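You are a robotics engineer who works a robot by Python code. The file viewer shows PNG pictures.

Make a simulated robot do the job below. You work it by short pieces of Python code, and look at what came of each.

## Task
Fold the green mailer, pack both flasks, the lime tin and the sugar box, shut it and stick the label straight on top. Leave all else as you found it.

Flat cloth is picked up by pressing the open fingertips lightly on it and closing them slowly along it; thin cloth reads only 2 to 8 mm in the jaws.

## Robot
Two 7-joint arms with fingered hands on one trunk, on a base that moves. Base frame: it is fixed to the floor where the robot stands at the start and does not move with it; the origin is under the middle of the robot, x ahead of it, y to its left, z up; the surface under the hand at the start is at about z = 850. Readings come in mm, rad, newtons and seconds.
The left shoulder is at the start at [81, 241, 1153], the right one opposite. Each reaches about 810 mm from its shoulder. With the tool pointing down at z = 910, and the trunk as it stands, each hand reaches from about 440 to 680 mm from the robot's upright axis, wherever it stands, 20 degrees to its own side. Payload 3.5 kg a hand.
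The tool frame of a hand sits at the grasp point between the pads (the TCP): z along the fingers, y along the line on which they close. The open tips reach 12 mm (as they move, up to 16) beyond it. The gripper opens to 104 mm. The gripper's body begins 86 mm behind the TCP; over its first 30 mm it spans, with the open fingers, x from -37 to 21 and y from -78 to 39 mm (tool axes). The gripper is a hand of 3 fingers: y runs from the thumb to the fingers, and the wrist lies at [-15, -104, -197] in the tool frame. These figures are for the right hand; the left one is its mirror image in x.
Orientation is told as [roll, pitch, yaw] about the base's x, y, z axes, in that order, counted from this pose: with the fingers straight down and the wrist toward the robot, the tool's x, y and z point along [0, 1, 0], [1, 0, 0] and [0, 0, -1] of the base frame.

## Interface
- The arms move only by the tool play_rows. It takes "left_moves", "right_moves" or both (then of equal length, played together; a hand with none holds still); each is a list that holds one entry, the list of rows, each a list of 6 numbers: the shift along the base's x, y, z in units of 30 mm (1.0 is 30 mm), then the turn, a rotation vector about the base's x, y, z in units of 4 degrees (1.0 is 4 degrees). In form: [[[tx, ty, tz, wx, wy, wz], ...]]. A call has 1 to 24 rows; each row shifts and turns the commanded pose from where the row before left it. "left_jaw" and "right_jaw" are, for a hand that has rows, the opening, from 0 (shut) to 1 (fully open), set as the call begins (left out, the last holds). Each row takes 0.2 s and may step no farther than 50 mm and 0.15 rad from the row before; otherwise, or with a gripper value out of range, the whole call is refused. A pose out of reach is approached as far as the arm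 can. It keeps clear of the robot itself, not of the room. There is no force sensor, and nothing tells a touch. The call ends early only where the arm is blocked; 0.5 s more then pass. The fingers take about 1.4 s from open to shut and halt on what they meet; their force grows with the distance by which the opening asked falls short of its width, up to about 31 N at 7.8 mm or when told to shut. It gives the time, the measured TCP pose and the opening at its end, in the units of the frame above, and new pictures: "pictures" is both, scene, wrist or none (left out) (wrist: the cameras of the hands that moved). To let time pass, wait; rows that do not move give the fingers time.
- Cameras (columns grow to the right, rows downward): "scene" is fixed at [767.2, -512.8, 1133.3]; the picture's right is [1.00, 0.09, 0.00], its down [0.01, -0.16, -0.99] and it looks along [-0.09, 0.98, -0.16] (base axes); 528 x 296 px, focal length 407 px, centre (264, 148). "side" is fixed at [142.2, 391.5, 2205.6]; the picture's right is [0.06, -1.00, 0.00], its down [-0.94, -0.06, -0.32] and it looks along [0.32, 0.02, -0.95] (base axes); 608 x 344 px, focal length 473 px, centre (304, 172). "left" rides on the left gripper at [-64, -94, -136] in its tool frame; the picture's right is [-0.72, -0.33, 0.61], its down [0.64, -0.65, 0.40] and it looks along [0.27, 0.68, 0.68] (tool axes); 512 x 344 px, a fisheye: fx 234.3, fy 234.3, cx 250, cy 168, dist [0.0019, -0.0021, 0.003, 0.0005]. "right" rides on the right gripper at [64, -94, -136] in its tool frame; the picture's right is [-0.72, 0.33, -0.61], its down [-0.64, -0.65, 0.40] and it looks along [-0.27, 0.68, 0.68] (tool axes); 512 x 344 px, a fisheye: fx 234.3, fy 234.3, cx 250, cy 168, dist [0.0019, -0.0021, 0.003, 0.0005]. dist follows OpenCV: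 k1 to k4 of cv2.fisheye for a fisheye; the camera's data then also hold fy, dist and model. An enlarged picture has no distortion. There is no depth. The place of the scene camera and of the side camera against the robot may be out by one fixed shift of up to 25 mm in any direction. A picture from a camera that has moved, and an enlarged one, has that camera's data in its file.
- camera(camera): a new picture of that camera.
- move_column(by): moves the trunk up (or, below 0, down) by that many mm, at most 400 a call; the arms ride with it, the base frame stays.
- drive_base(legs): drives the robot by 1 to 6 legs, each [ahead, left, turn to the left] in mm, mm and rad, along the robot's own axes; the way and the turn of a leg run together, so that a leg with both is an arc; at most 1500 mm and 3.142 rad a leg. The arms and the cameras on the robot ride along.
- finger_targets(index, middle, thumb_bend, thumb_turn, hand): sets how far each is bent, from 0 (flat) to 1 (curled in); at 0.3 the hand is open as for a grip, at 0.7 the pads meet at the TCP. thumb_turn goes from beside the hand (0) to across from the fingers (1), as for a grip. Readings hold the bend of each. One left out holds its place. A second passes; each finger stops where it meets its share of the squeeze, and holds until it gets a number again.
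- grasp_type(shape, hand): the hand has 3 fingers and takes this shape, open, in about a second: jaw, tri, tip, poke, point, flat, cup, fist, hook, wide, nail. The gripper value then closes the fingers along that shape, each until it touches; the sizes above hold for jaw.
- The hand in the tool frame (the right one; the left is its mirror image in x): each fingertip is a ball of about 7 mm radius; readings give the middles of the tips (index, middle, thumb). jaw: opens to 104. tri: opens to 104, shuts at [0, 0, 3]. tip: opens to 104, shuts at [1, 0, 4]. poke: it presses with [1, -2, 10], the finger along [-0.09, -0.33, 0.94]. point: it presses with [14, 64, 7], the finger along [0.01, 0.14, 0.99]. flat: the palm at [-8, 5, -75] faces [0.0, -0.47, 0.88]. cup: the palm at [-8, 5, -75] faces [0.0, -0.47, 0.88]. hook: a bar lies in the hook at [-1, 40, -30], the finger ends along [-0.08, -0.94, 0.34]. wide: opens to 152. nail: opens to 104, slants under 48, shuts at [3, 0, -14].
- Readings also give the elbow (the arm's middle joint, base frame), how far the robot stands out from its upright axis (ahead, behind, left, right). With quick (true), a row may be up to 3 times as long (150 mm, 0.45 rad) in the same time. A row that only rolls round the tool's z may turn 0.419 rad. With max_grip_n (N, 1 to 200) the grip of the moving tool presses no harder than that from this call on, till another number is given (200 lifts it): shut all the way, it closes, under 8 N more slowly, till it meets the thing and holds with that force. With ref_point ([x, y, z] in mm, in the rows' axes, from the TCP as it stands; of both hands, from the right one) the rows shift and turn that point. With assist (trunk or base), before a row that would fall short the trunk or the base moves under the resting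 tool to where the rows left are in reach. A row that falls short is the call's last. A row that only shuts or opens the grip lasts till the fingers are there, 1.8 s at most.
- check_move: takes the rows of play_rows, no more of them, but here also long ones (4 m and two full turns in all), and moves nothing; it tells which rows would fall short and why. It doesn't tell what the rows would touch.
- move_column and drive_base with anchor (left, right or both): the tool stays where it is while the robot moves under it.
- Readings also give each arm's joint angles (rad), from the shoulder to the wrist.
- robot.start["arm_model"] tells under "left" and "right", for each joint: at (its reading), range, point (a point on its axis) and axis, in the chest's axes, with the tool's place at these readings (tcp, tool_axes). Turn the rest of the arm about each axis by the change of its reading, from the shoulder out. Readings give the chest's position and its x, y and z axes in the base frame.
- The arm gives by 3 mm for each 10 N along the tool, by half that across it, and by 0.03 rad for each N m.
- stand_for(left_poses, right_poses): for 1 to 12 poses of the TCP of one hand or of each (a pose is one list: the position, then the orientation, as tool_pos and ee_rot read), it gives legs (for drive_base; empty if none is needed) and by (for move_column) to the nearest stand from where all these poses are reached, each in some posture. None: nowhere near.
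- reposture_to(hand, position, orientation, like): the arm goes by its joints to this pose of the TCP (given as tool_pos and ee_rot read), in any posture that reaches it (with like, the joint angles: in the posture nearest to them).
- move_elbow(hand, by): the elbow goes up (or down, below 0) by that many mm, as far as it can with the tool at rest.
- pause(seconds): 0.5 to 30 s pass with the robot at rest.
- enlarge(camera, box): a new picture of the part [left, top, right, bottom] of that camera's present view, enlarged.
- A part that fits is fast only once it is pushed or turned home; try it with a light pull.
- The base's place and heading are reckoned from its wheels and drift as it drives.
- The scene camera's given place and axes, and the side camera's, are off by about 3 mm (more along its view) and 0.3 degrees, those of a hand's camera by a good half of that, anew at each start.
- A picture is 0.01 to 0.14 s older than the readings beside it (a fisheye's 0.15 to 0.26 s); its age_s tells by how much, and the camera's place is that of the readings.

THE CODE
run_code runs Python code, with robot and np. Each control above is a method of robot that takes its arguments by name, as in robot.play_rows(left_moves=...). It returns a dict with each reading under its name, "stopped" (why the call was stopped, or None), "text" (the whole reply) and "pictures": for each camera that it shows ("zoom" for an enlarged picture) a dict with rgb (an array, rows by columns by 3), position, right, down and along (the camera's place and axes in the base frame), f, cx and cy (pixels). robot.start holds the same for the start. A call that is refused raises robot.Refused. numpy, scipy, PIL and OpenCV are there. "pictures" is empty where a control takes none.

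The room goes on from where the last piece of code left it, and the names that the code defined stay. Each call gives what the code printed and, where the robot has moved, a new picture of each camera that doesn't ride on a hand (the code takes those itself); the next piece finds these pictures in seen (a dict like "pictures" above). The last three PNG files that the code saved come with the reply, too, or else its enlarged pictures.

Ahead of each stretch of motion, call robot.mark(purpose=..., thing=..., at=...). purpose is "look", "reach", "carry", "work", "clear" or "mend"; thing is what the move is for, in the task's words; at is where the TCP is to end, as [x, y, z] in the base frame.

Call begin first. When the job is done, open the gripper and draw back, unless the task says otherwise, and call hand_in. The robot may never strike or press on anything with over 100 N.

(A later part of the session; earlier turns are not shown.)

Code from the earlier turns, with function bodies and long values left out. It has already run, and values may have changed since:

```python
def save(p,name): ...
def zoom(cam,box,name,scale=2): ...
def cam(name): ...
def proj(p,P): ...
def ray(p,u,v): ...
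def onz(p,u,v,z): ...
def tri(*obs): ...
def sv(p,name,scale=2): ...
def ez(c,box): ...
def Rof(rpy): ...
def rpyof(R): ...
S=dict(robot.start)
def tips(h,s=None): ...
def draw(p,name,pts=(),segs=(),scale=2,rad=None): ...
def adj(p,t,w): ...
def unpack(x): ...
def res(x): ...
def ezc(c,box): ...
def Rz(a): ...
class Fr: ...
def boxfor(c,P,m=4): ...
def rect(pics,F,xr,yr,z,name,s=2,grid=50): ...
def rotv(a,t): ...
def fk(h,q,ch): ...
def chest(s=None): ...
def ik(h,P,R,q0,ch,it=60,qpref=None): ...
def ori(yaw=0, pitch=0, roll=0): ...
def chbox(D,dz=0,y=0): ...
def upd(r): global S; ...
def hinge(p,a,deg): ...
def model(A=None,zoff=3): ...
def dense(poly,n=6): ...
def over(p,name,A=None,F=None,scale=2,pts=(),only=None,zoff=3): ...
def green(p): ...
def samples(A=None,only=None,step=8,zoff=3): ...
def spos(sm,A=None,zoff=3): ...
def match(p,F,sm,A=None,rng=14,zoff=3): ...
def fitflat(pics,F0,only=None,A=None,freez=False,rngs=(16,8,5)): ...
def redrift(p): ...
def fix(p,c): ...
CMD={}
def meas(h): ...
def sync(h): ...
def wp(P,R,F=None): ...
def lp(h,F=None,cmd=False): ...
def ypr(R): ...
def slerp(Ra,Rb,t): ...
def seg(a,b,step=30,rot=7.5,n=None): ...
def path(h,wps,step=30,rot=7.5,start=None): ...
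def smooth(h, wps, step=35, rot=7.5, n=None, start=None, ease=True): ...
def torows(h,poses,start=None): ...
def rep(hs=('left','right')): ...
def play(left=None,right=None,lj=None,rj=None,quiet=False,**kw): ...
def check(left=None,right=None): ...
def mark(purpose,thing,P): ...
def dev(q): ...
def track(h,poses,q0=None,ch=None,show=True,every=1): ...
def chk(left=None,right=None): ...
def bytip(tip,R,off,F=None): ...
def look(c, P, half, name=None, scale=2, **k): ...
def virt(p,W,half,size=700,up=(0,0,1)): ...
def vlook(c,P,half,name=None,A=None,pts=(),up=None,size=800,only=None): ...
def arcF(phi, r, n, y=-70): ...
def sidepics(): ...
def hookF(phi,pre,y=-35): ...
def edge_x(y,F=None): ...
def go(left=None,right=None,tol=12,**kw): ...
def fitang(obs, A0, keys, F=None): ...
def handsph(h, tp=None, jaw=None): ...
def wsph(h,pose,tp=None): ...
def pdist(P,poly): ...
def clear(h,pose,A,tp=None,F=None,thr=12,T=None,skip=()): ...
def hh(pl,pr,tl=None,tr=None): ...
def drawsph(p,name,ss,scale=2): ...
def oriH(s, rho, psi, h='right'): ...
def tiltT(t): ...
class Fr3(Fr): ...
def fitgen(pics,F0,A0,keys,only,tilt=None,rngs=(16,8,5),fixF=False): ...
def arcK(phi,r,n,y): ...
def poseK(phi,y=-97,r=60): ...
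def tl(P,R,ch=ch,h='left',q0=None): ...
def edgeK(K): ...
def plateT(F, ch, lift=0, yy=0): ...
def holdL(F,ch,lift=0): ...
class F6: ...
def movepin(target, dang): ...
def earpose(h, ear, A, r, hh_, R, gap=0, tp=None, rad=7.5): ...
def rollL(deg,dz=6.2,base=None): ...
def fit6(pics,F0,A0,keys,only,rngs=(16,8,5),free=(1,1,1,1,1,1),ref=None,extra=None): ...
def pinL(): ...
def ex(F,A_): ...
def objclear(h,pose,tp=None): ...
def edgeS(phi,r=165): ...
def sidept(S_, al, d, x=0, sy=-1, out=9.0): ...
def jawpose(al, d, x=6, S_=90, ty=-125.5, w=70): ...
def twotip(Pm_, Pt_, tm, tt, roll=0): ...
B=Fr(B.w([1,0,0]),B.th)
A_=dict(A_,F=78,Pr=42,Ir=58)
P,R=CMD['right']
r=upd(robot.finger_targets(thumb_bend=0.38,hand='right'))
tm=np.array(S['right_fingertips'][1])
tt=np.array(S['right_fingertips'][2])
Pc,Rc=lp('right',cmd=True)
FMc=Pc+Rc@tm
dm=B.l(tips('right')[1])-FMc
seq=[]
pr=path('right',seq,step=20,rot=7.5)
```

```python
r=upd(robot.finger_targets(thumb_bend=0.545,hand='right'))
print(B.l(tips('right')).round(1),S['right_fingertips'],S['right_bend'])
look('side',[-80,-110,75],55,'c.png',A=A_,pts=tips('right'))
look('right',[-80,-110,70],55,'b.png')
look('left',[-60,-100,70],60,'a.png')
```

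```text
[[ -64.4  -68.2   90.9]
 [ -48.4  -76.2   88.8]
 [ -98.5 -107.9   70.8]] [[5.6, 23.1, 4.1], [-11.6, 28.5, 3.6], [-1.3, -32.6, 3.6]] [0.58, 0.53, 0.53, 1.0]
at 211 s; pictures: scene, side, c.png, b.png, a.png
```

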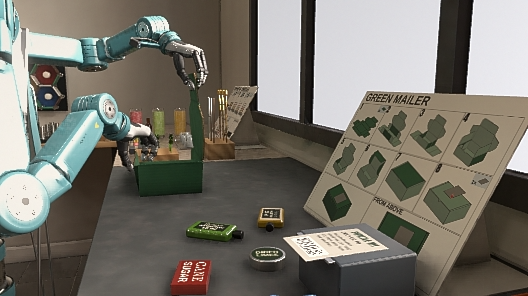

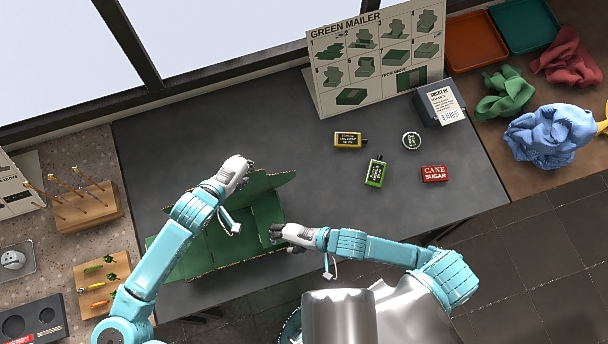

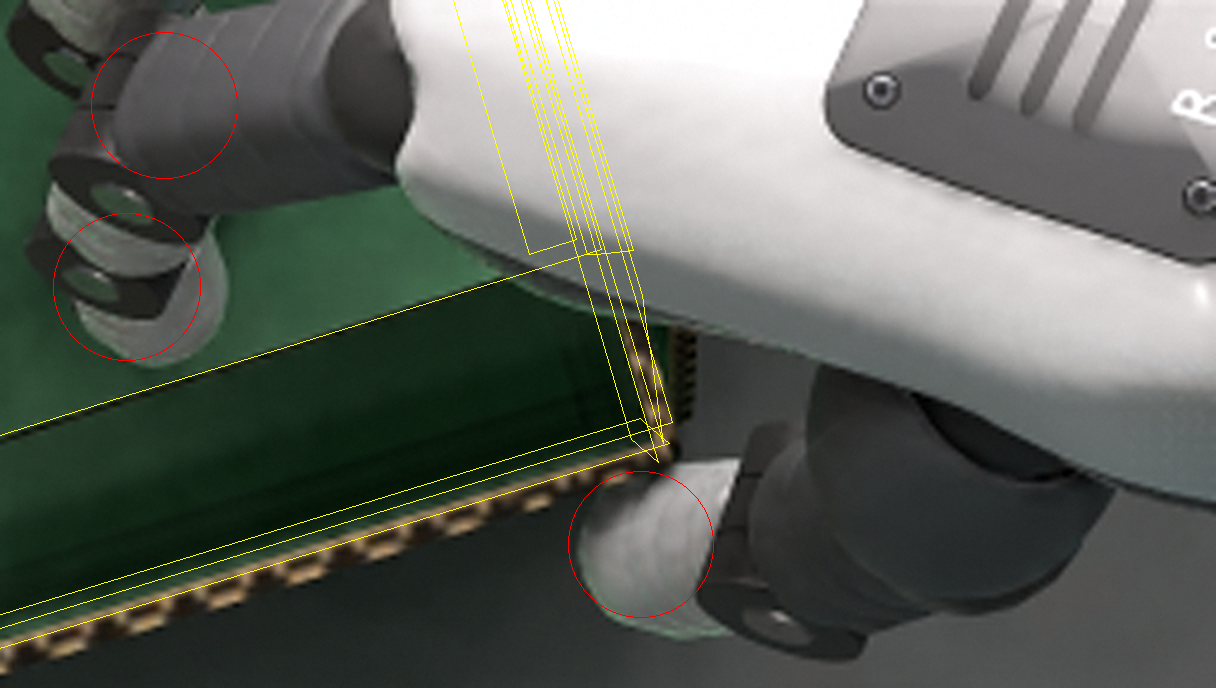

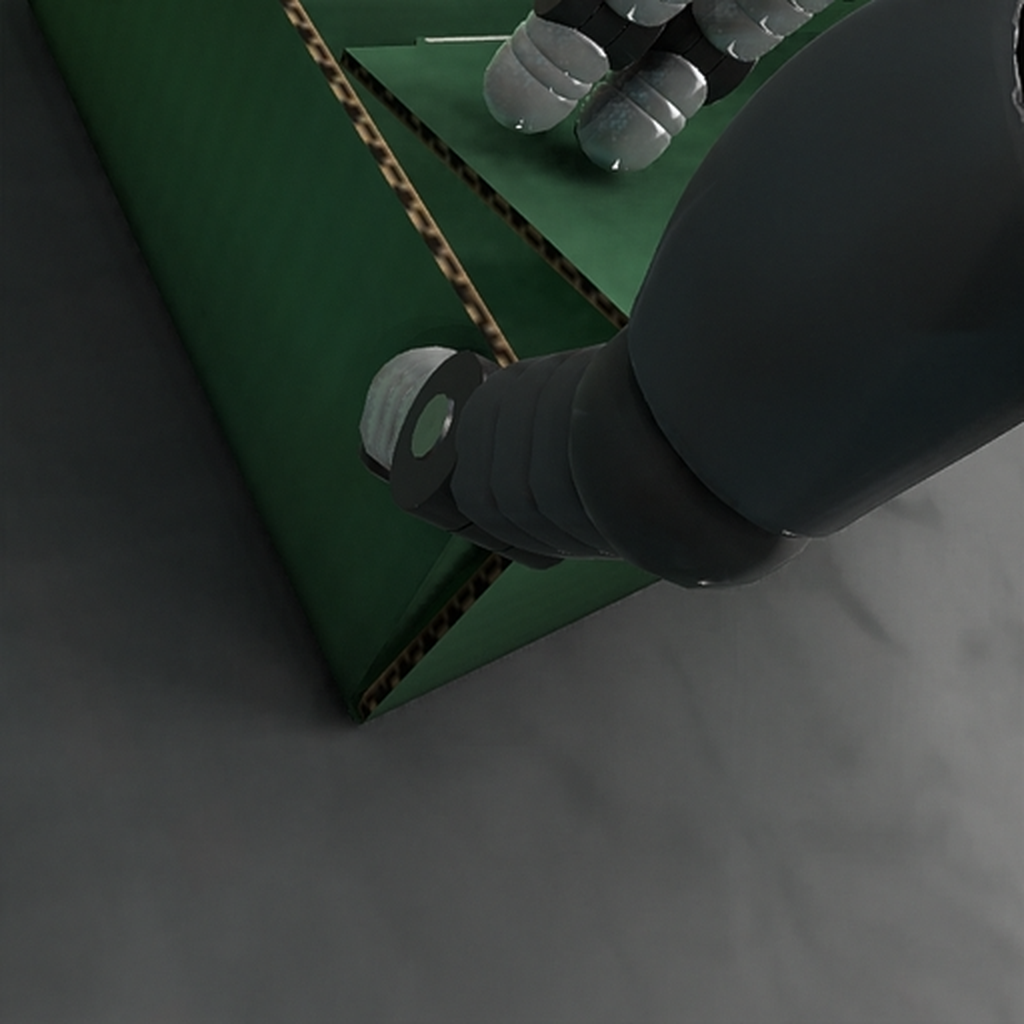

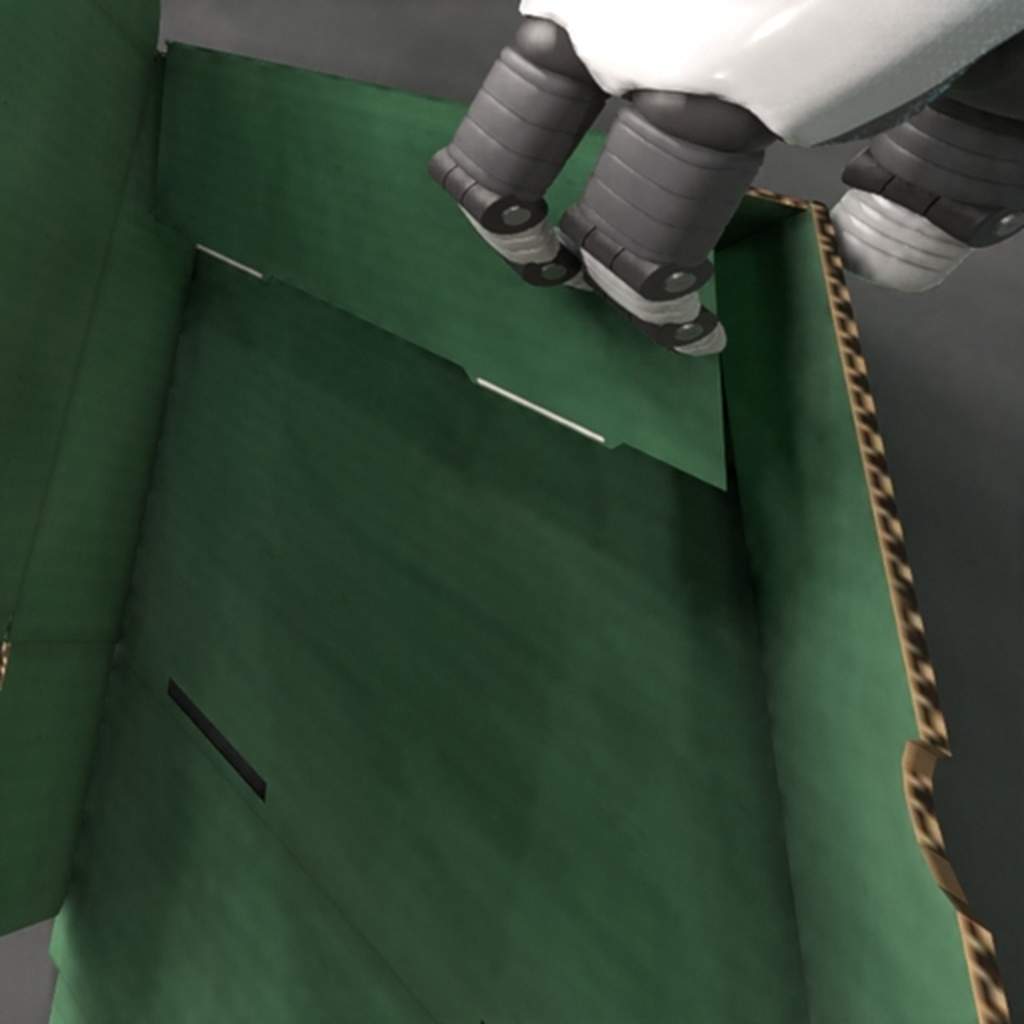

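```python
tm=np.array(S['right_fingertips'][1]);tt=np.array(S['right_fingertips'][2])
Pc,Rc=lp('right',cmd=True);FMc=Pc+Rc@tm;dm=B.l(tips('right')[1])-FMc
w_=np.linalg.norm(tm-tt);seq=[]
for k,(x_,y_) in enumerate(((-94,-110),(-89.5,-112.5),(-86,-114.5),(-83.5,-115.5))):
    F_=FMc+np.array([0,0.5,-3.5])*(k+1)/4;Tm=np.array([x_,y_,0])-dm;Tm[2]=F_[2]-np.sqrt(w_**2-((F_-Tm)[:2]**2).sum())
    p,s,w1,w2=twotip(F_,Tm,tm,tt,15-1.5*(k+1));seq.append(p);print(s,Tm.round(1))
go(None,seq)
print(B.l(tips('right')).round(1),S['right_fingertips'],S['right_bend'])
A_=dict(A_,F=90)
look('side',[-70,-110,75],55,'c.png',A=A_,pts=tips('right'))
look('right',[-80,-110,70],55,'b.png')
look('left',[-60,-100,70],60,'a.png')
```

```text
[53.6 27.2] [ -94.1 -110.5   63.1]
[59.2 31. ] [ -89.6 -113.    58.4]
[63.2 32.7] [ -86.1 -115.    55.6]
[65.6 33.9] [ -83.6 -116.    53.2]
right pos [-72.  -95.   75.5] ypr [65.8 33.8  8.8] meas-cmd [-0.6 -1.   1.1] 0.3 w 37.8 q [ 0.1   0.69 -0.68  2.31  0.43 -0.56  0.26] elb [-221. -546.  137.]
[[ -66.9  -73.8   85.7]
 [ -49.2  -77.1   86.4]
 [ -82.9 -115.    57.4]] [[5.6, 23.1, 4.1], [-11.6, 28.5, 3.6], [-1.0, -29.0, 2.5]] [0.58, 0.53, 0.55, 1.0]
at 212 s; pictures: scene, side, c.png, b.png, a.png
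```

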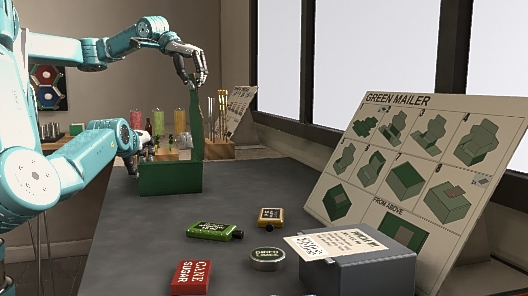

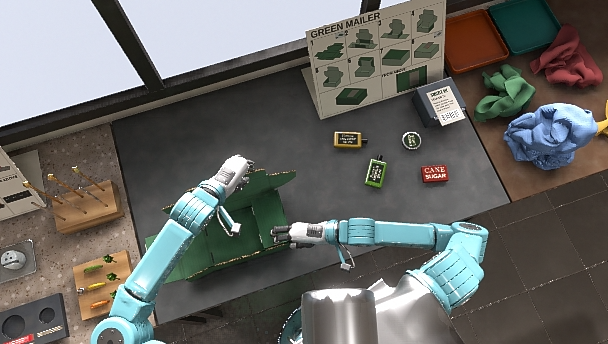

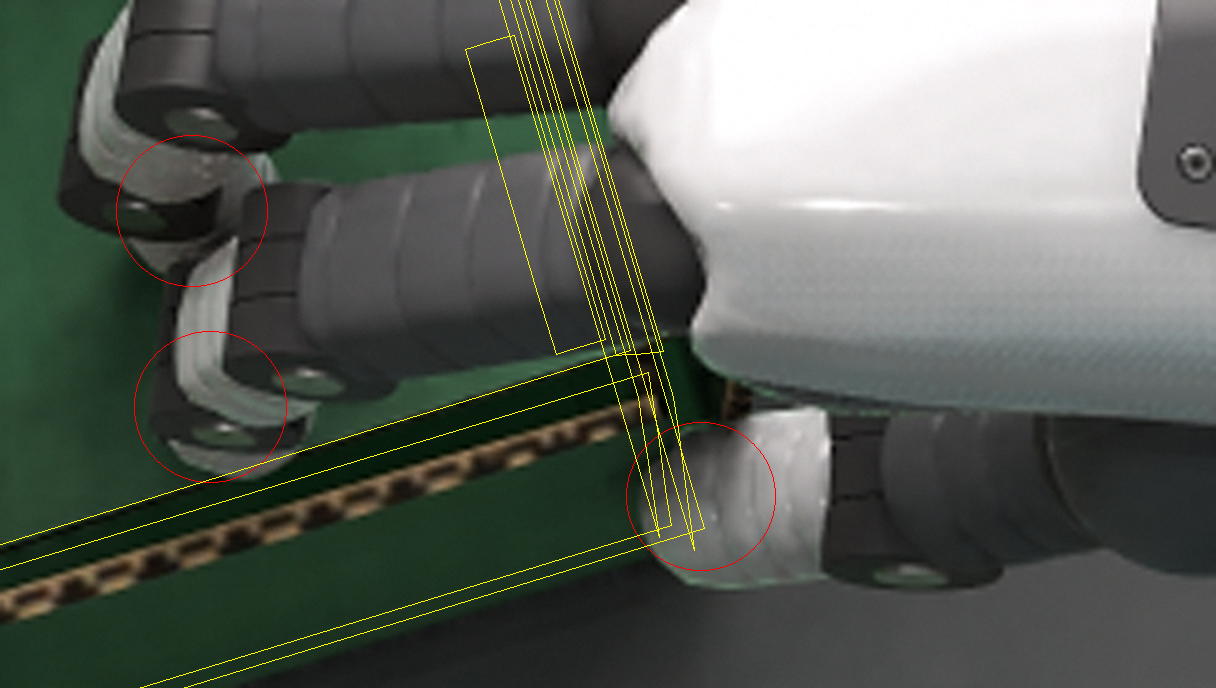

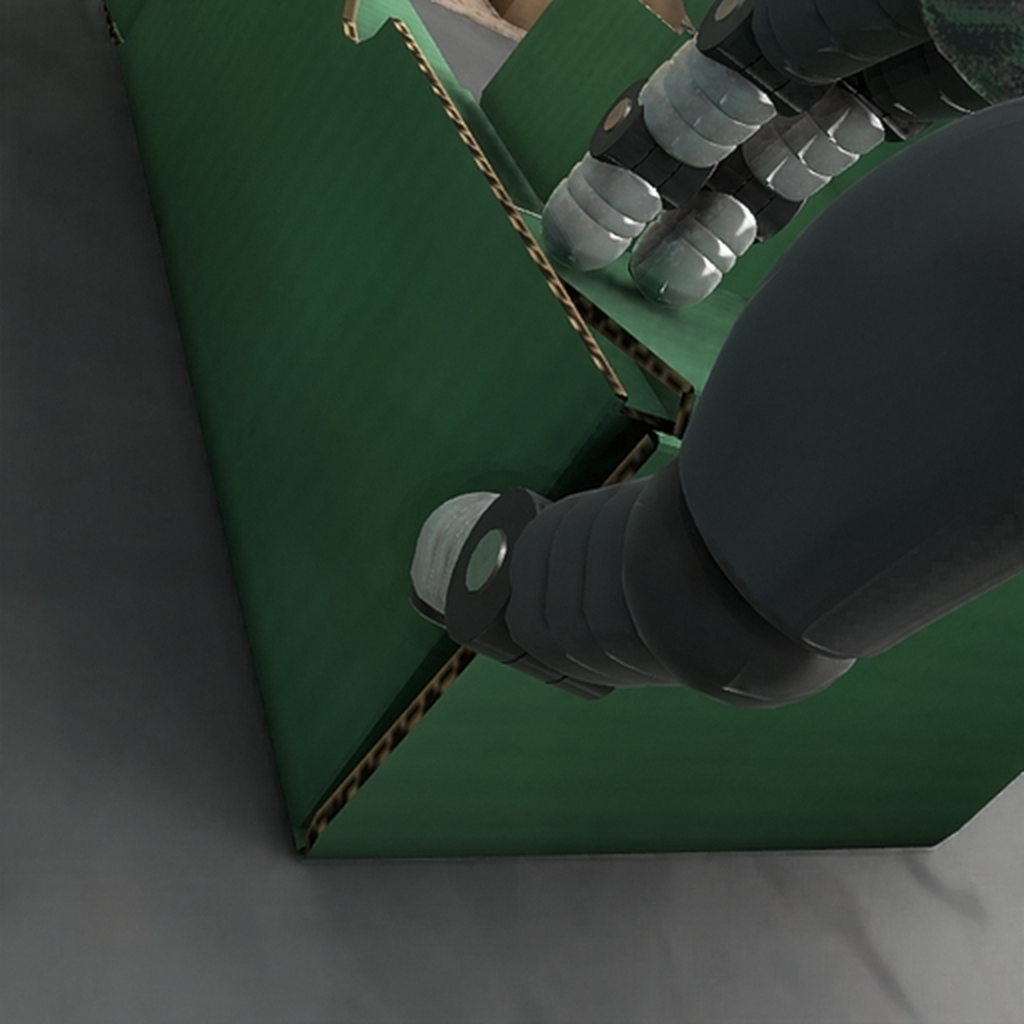

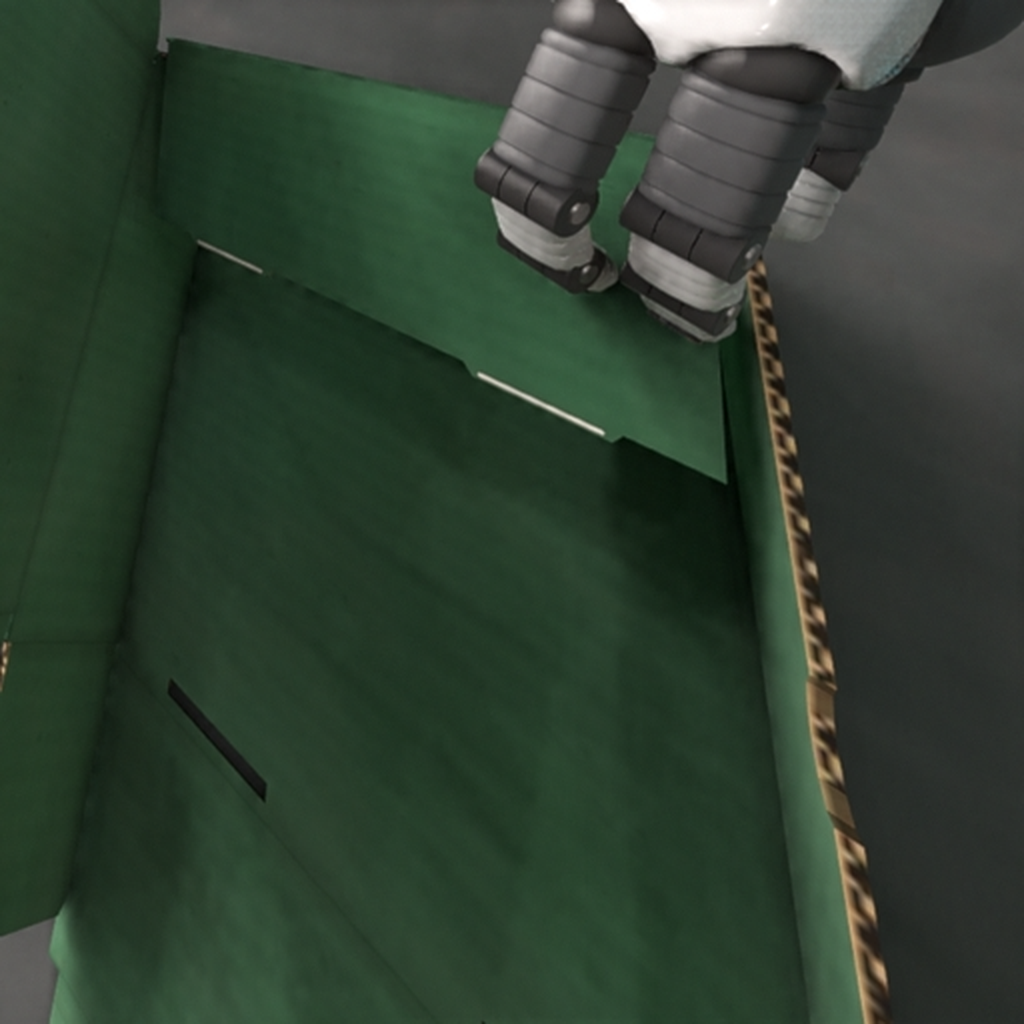

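```python
tm=np.array(S['right_fingertips'][1]);tt=np.array(S['right_fingertips'][2])
Pc,Rc=lp('right',cmd=True);dm=B.l(tips('right')[2])-(Pc+Rc@tt);print(dm)
seq=[]
for T_,F_ in (((-84.5,-117,57.4),(-49.5,-76.3,83.5)),((-84.5,-119,57.4),(-49.7,-76.3,80.5)),((-83,-118.7,57.4),(-49,-75,77))):
    p,s,w1,w2=twotip(np.array(F_)-dm,np.array(T_)-dm,tm,tt,9);p=(p[0]+B.w(np.array(T_)-dm)-(p[0]+p[1]@tt),p[1]);seq.append(p);print(s,w1,w2)
go(None,seq)
print(B.l(tips('right')).round(1),S['right_fingertips'],S['right_bend'])
look('side',[-70,-110,70],45,'c.png',A=A_,pts=tips('right'))
look('right',[-80,-110,70],55,'b.png')
look('scene',[-60,-115,55],60,'a.png')
```

```text
[-0.453 -1.092  1.184]
[65.6 29.7] 59.7 58.5
[66.2 26.4] 59.7 58.5
[66.6 23. ] 58.7 58.5
right pos [-72.1 -95.3  72. ] ypr [66.7 22.8  9. ] meas-cmd [-0.8 -0.9  2.2] 0.2 w 38.2 q [ 0.27  0.67 -0.74  2.32  0.54 -0.84  0.28] elb [-187. -529.  143.]
[[ -67.3  -72.4   78. ]
 [ -49.5  -74.9   77.8]
 [ -84.4 -119.2   57.5]] [[5.6, 23.1, 4.1], [-11.6, 28.5, 3.6], [-0.5, -30.4, 3.1]] [0.58, 0.53, 0.52, 1.0]
at 213 s; pictures: scene, side, c.png, b.png, a.png
```

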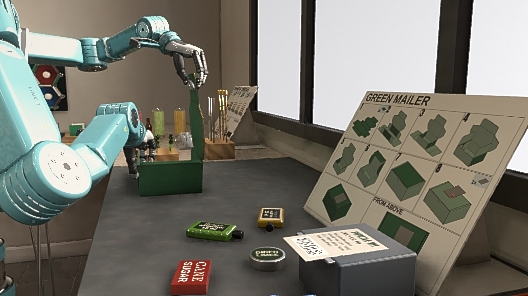

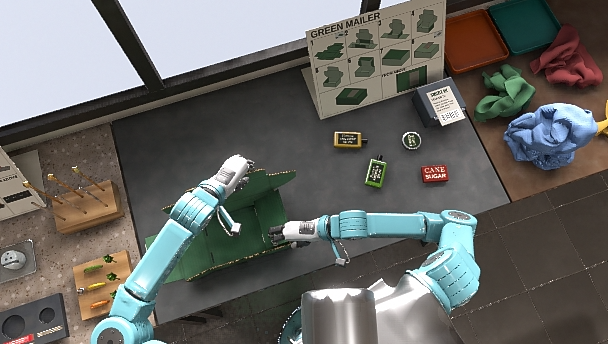

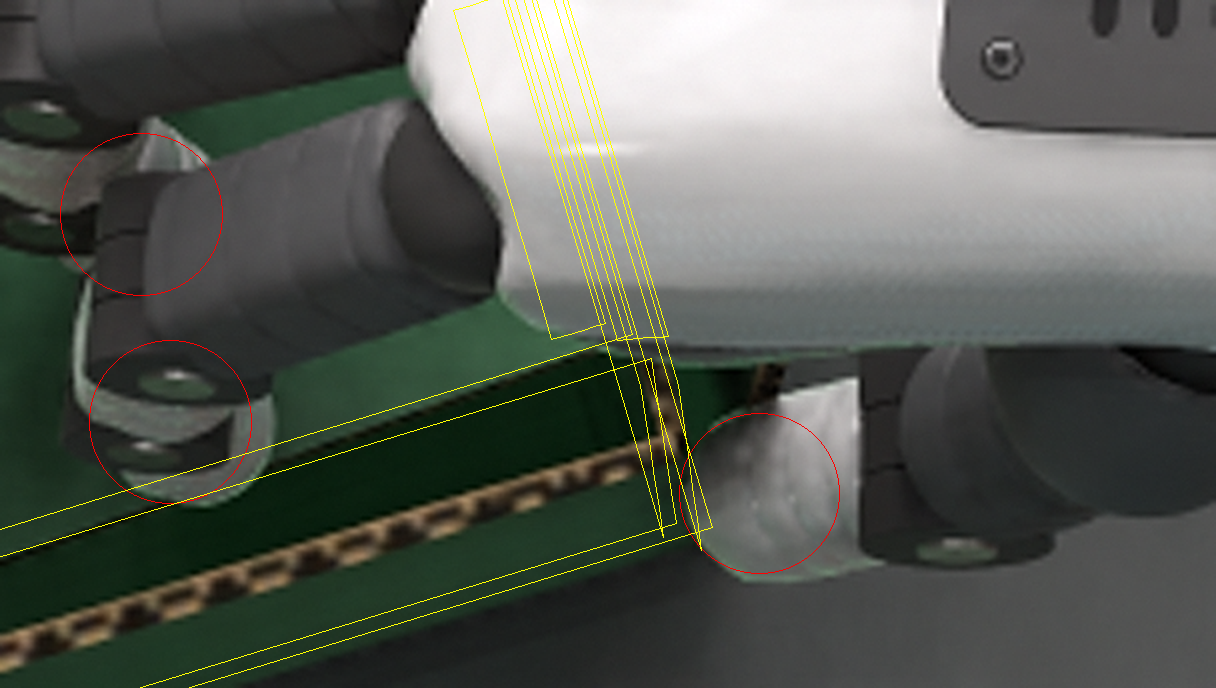

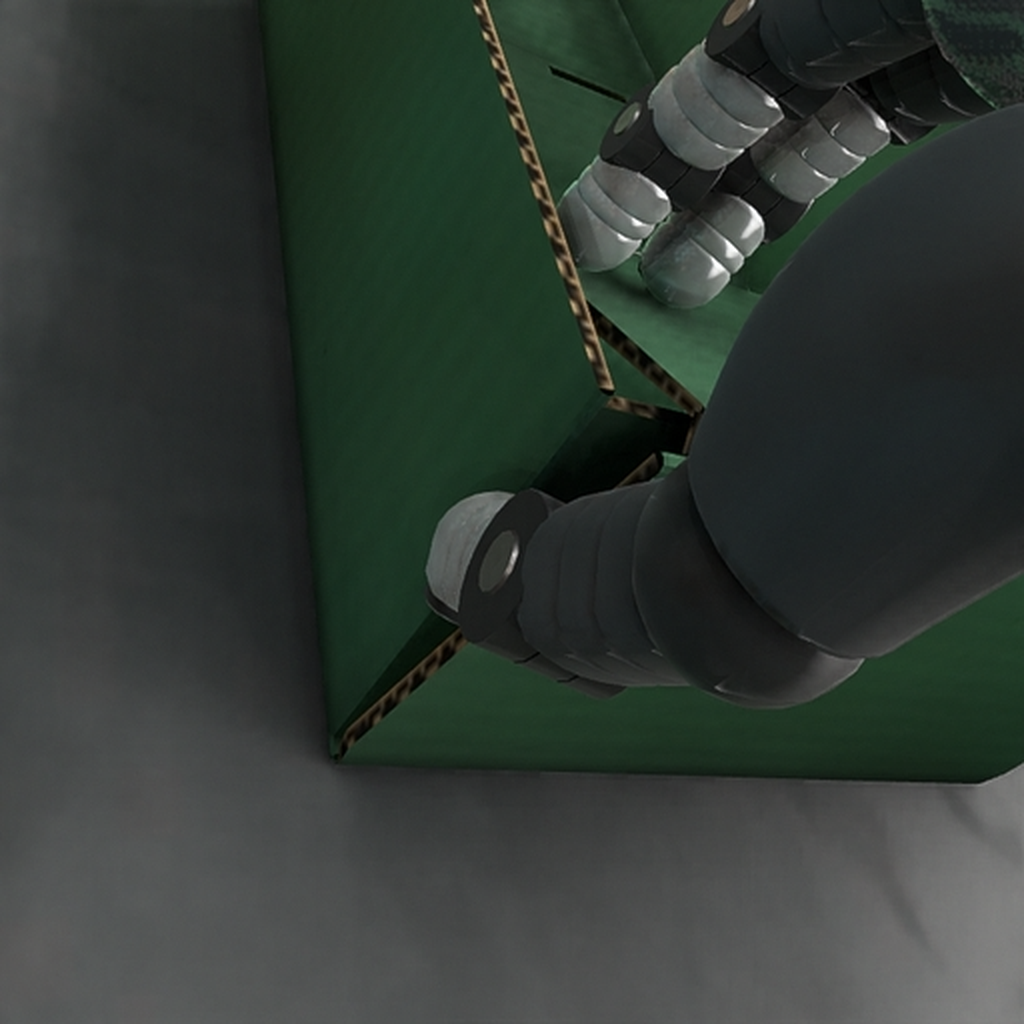

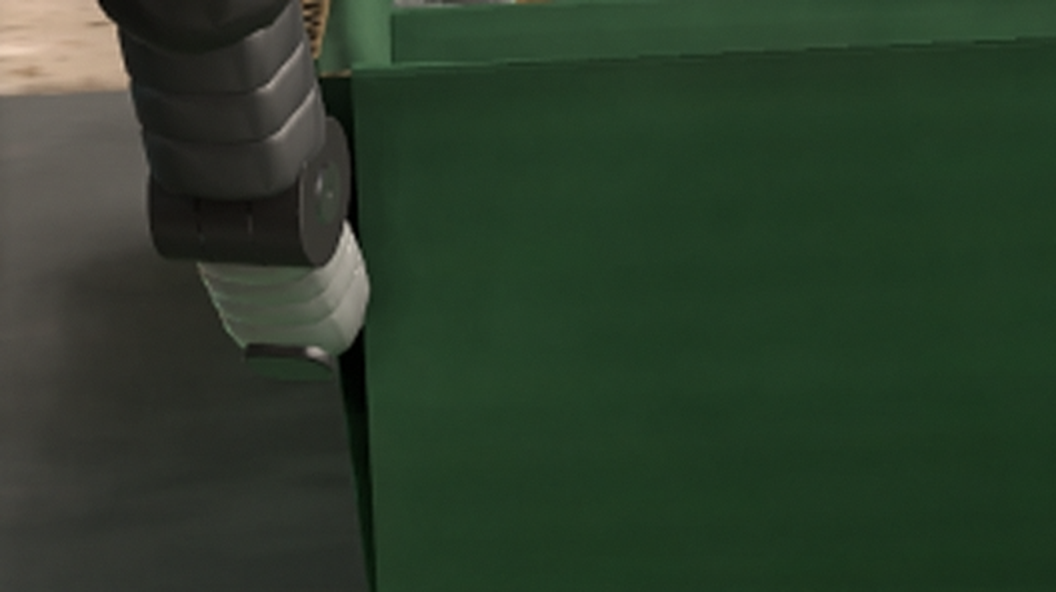

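```python
tm=np.array(S['right_fingertips'][1]);tt=np.array(S['right_fingertips'][2])
Pc,Rc=lp('right',cmd=True);dm=B.l(tips('right')[2])-(Pc+Rc@tt);print(dm)
seq=[]
for T_,yaw,pit in (((-83,-117,57.4),67,20),((-82,-115.3,57.2),67.5,15),((-81.5,-115,56.8),68,10),((-81.5,-115,56.4),68,5)):
    R=ori(yaw,pit,9);p=bytip(np.array(T_)-dm,R,tt);seq.append(p);print((B.l(p[0]+p[1]@tm)+dm).round(1),(B.l(p[0]+p[1]@np.array(S['right_fingertips'][0]))+dm).round(1))
mark('work','right inner wall of the green mailer',seq[-1][0])
go(None,seq,max_grip_n=12)
print(B.l(tips('right')).round(1),S['right_fingertips'],S['right_bend'])
look('side',[-70,-110,70],45,'c.png',A=A_,pts=tips('right'))
look('right',[-80,-110,70],55,'b.png')
look('left',[-10,-100,50],100,'a.png')
```

```text
[-0.778 -0.922  2.276]
[-48.4 -71.4  75.1] [-66.3 -69.1  75.5]
[-47.9 -67.7  70. ] [-65.8 -65.8  70.9]
[-48.2 -65.8  64.7] [-66.1 -64.2  66. ]
[-48.7 -64.9  59.2] [-66.6 -63.5  61. ]
right pos [-70.1 -88.   61.2] ypr [68.2  4.8  8.9] meas-cmd [-1.  -1.6  1.3] 0.3 w 35.9 q [ 0.55  0.54 -0.84  2.2   0.71 -1.25  0.3 ] elb [-127. -471.  150.]
[[ -66.9  -64.2   59.9]
 [ -49.   -65.6   58.2]
 [ -82.5 -111.7   56.5]] [[5.6, 23.1, 4.1], [-11.6, 28.5, 3.6], [1.9, -26.9, 2.8]] [0.58, 0.53, 0.54, 1.0]
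at 215 s; pictures: scene, side, c.png, b.png, a.png
```

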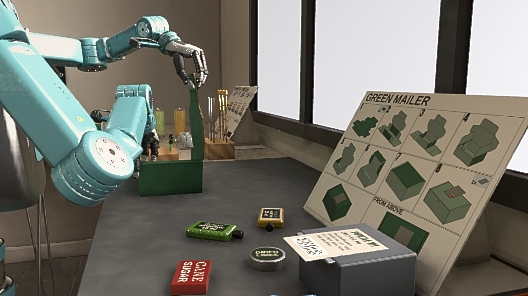

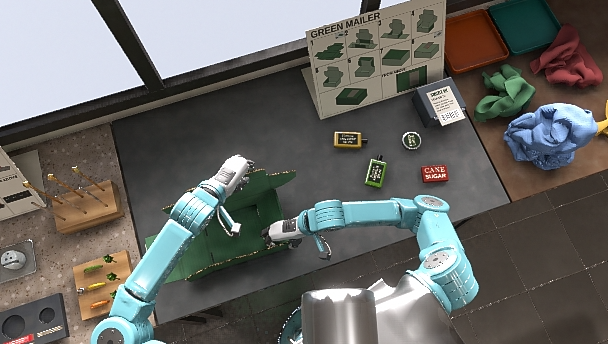

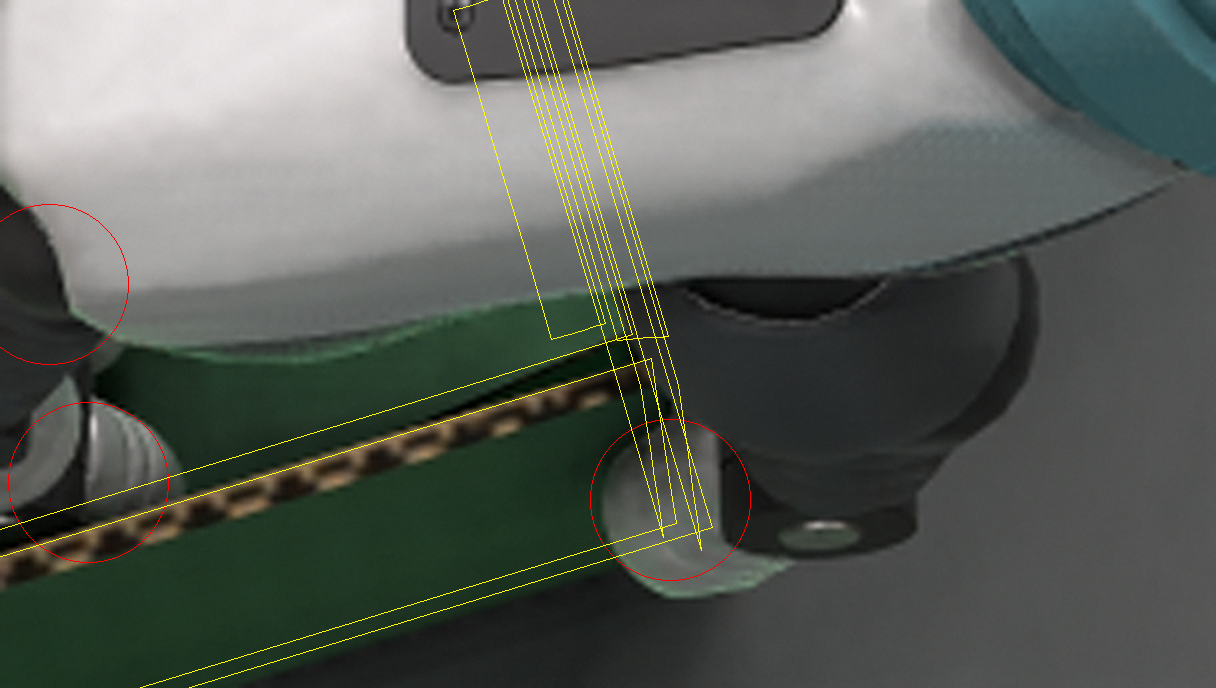

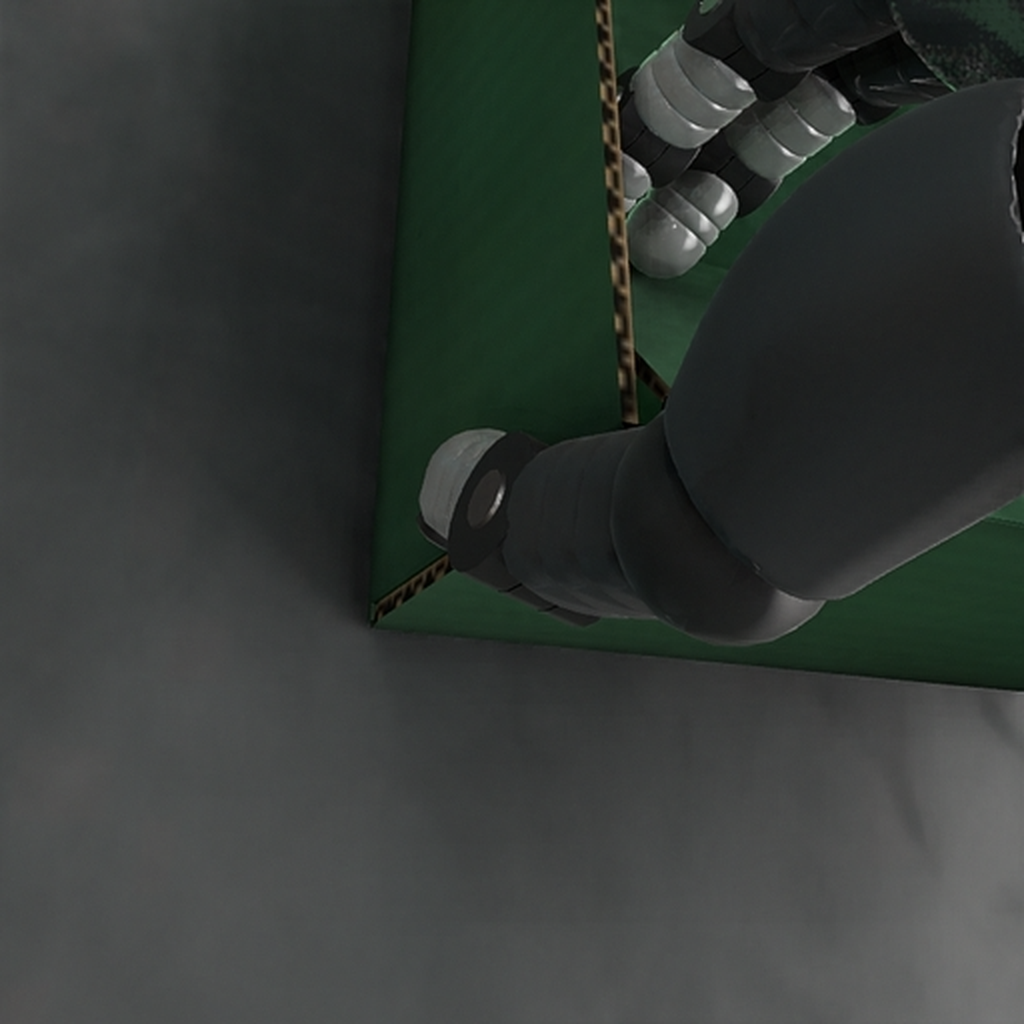

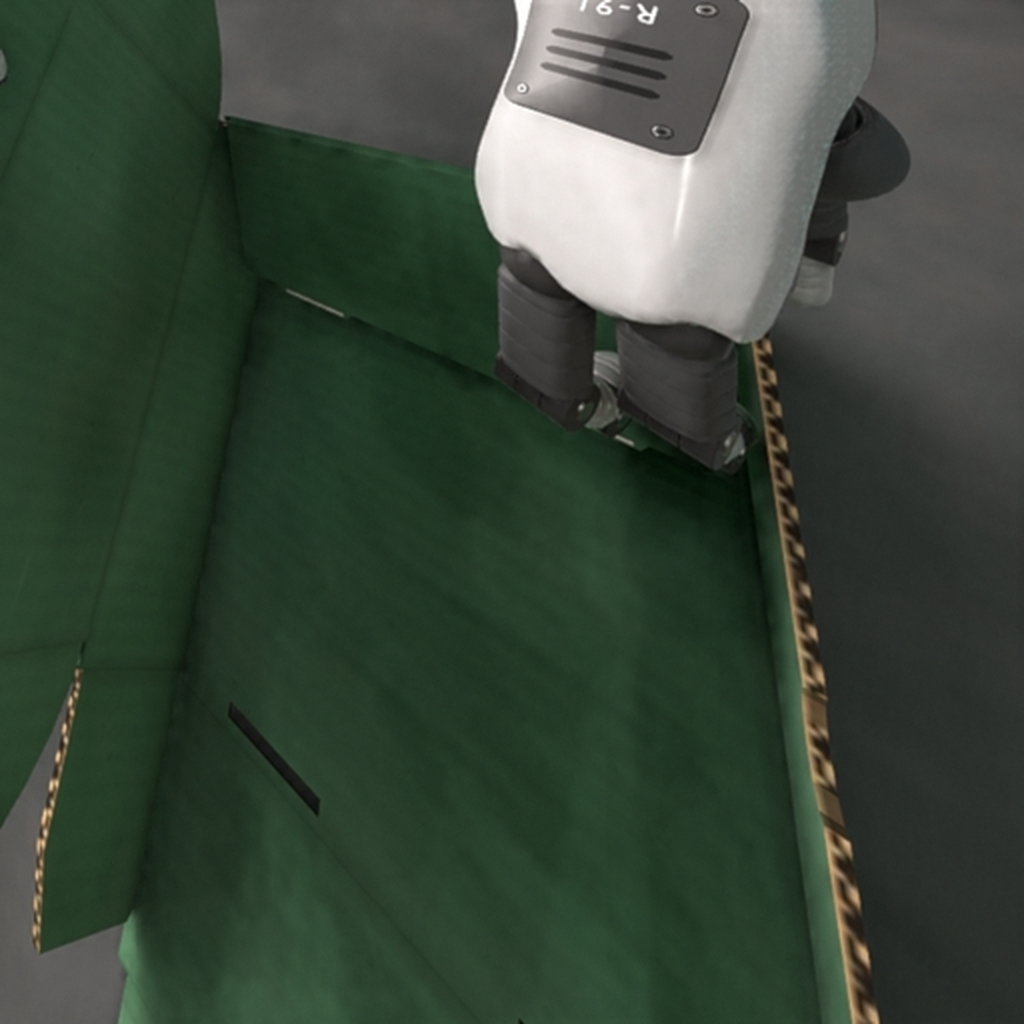

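```python
r=upd(robot.finger_targets(middle=0.69,hand='right'))
print(B.l(tips('right')).round(1),S['right_fingertips'],S['right_bend']);rep(['right'])
look('side',[-10,-110,70],120,'c.png',A=dict(A_,Pr=65,Ir=85))
look('right',[-80,-110,60],55,'b.png')
look('left',[10,-100,50],100,'a.png')
```

```text
[[ -67.7  -63.    60.4]
 [ -50.3  -67.4   56.6]
 [ -83.3 -114.7   56.4]] [[5.6, 23.1, 4.1], [-12.6, 25.4, 5.4], [0.3, -30.8, 2.8]] [0.58, 0.54, 0.53, 1.0]
right pos [-71.  -86.9  61.7] ypr [68.2  4.8  8.9] meas-cmd [-1.8 -0.5  1.8] 0.3 w 39.8 q [ 0.55  0.54 -0.84  2.2   0.71 -1.25  0.3 ] elb [-129. -474.  147.]
at 216 s; pictures: scene, side, c.png, b.png, a.png
```

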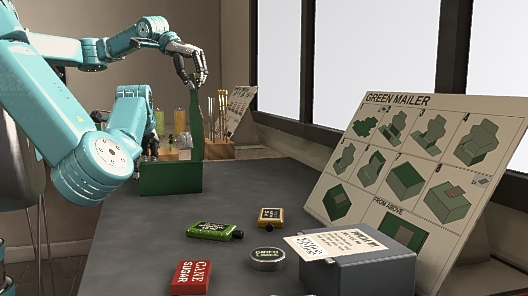

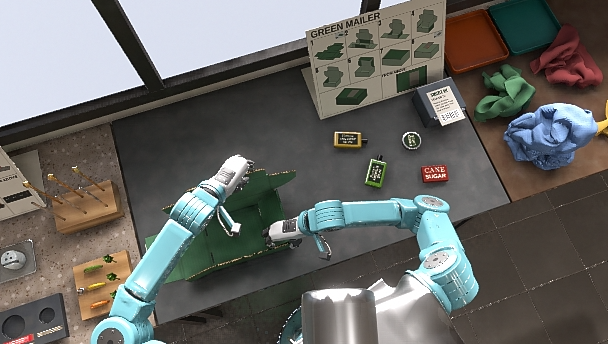

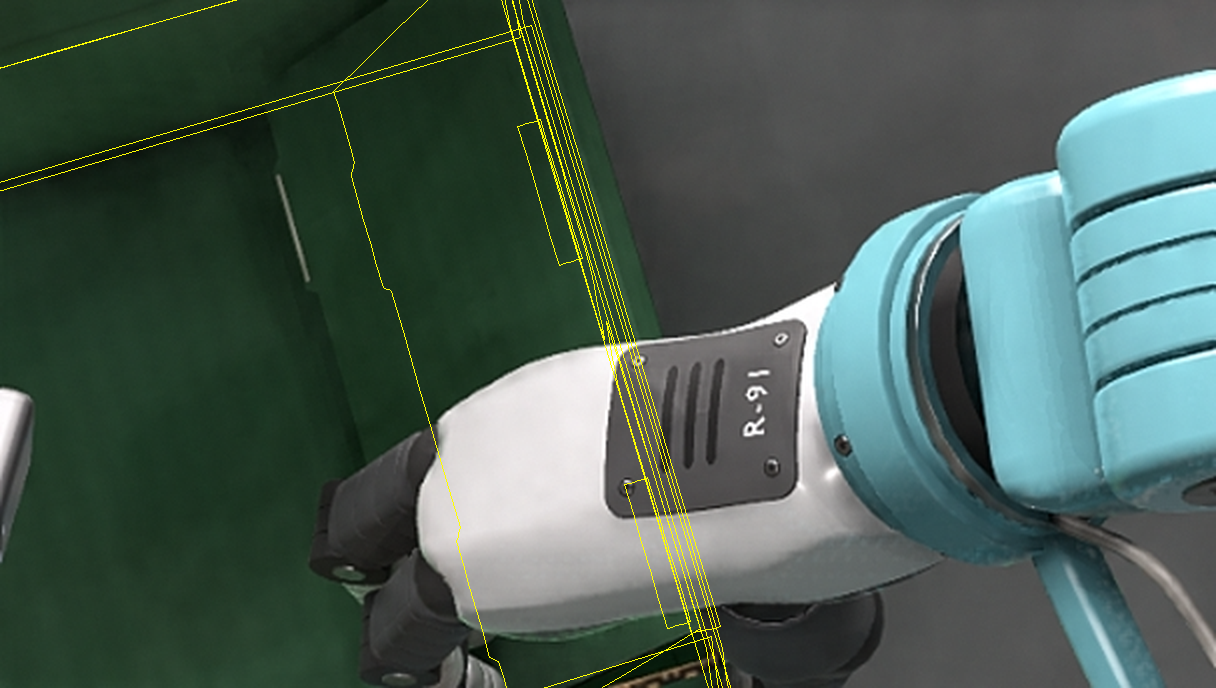

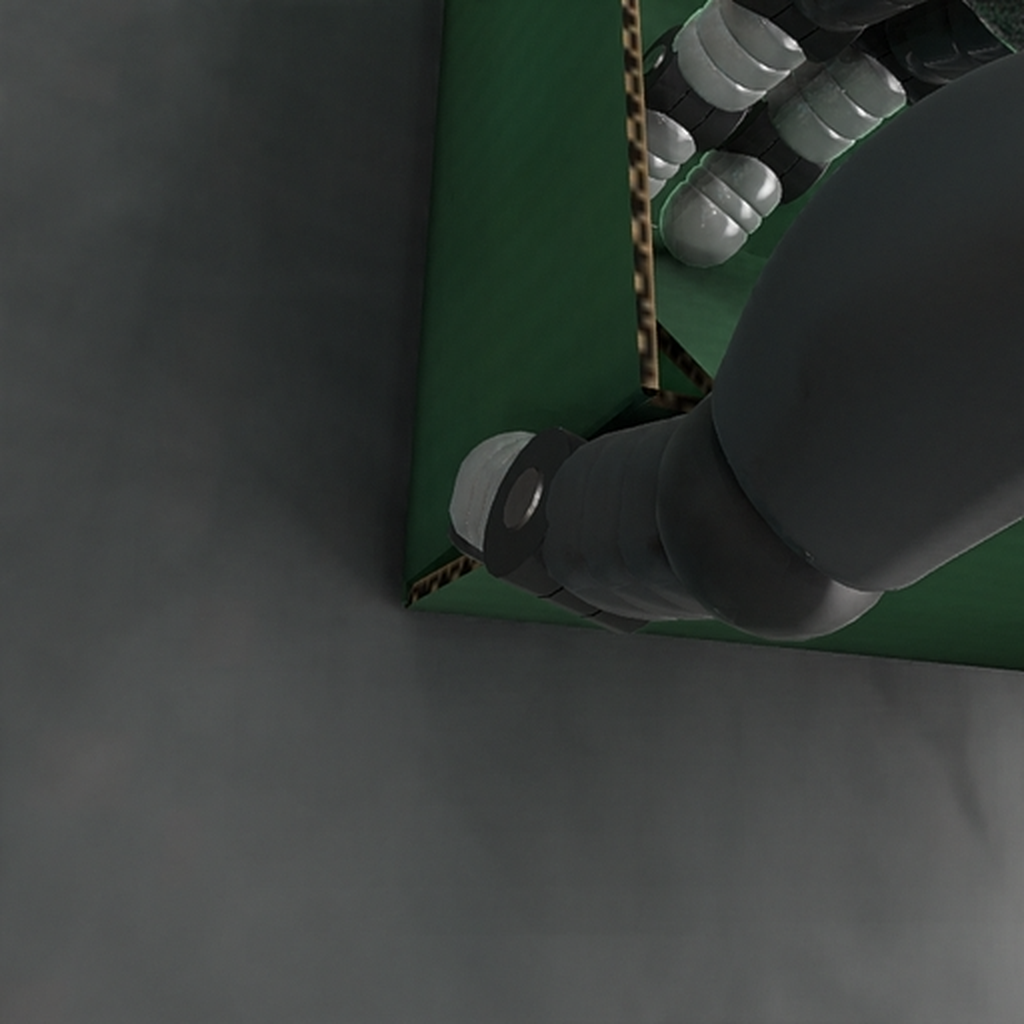

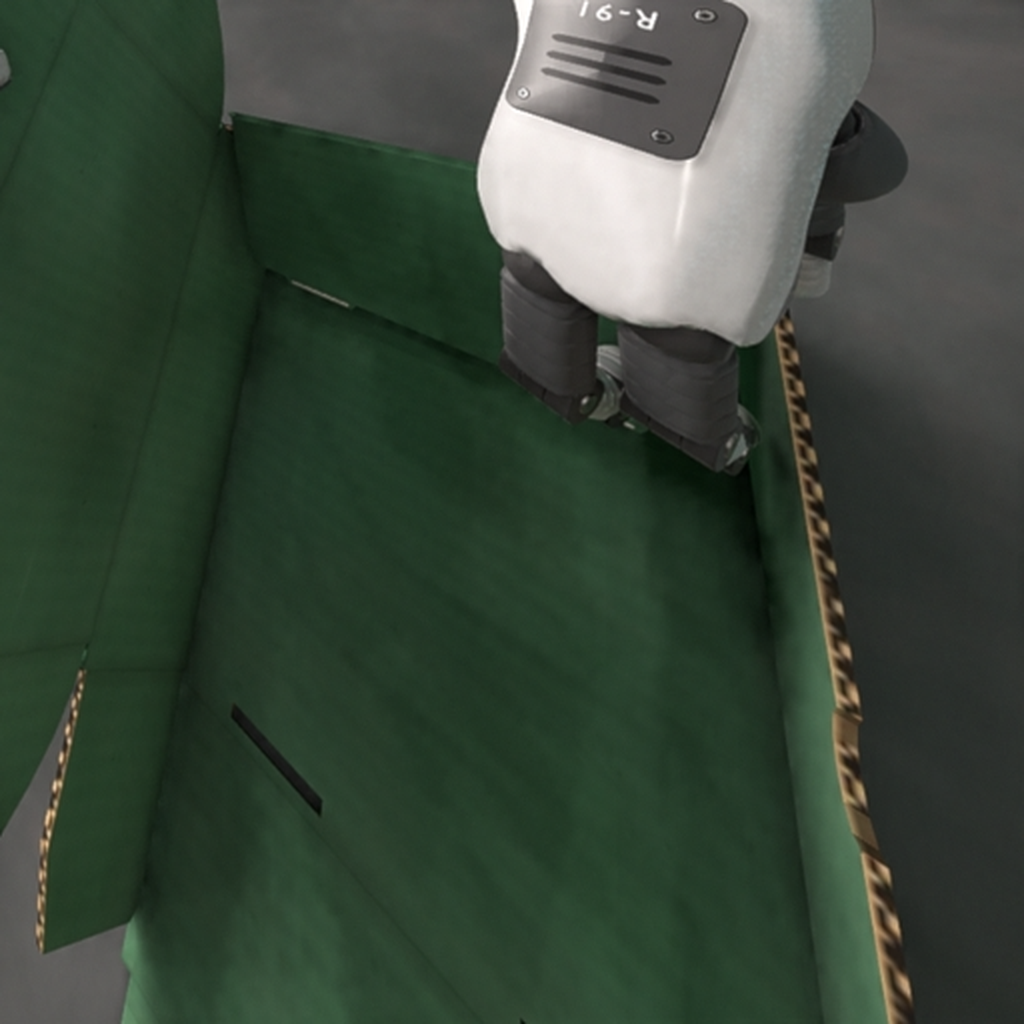

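```python
P,R=CMD['right']
go(None,[(P+[0,0,-2.],R)])
r=upd(robot.finger_targets(thumb_bend=0.39,hand='right'))
print(B.l(tips('right')).round(1),S['right_fingertips'],S['right_bend']);rep(['right'])
look('side',[-50,-110,70],90,'c.png',A=dict(A_,Pr=60,Ir=75),pts=tips('right'))
look('right',[-80,-110,60],55,'b.png')
look('left',[10,-100,50],100,'a.png')
```

```text
right pos [-70.3 -87.4  58.8] ypr [68.2  4.7  9. ] meas-cmd [-1.2 -1.   0.9] 0.4 w 36.0 q [ 0.54  0.55 -0.84  2.2   0.71 -1.24  0.3 ] elb [-129. -474.  147.]
[[ -65.2  -62.    58.8]
 [ -47.7  -64.6   55.1]
 [ -83.2 -129.9   52.6]] [[5.6, 23.1, 4.1], [-12.0, 27.0, 5.5], [-3.5, -46.8, 2.8]] [0.58, 0.54, 0.41, 1.0]
right pos [-68.4 -85.9  60. ] ypr [68.4  5.   9. ] meas-cmd [0.7 0.5 2.1] 0.4 w 56.2 q [ 0.55  0.54 -0.84  2.2   0.71 -1.24  0.29] elb [-128. -471.  151.]
at 218 s; pictures: scene, side, c.png, b.png, a.png
```

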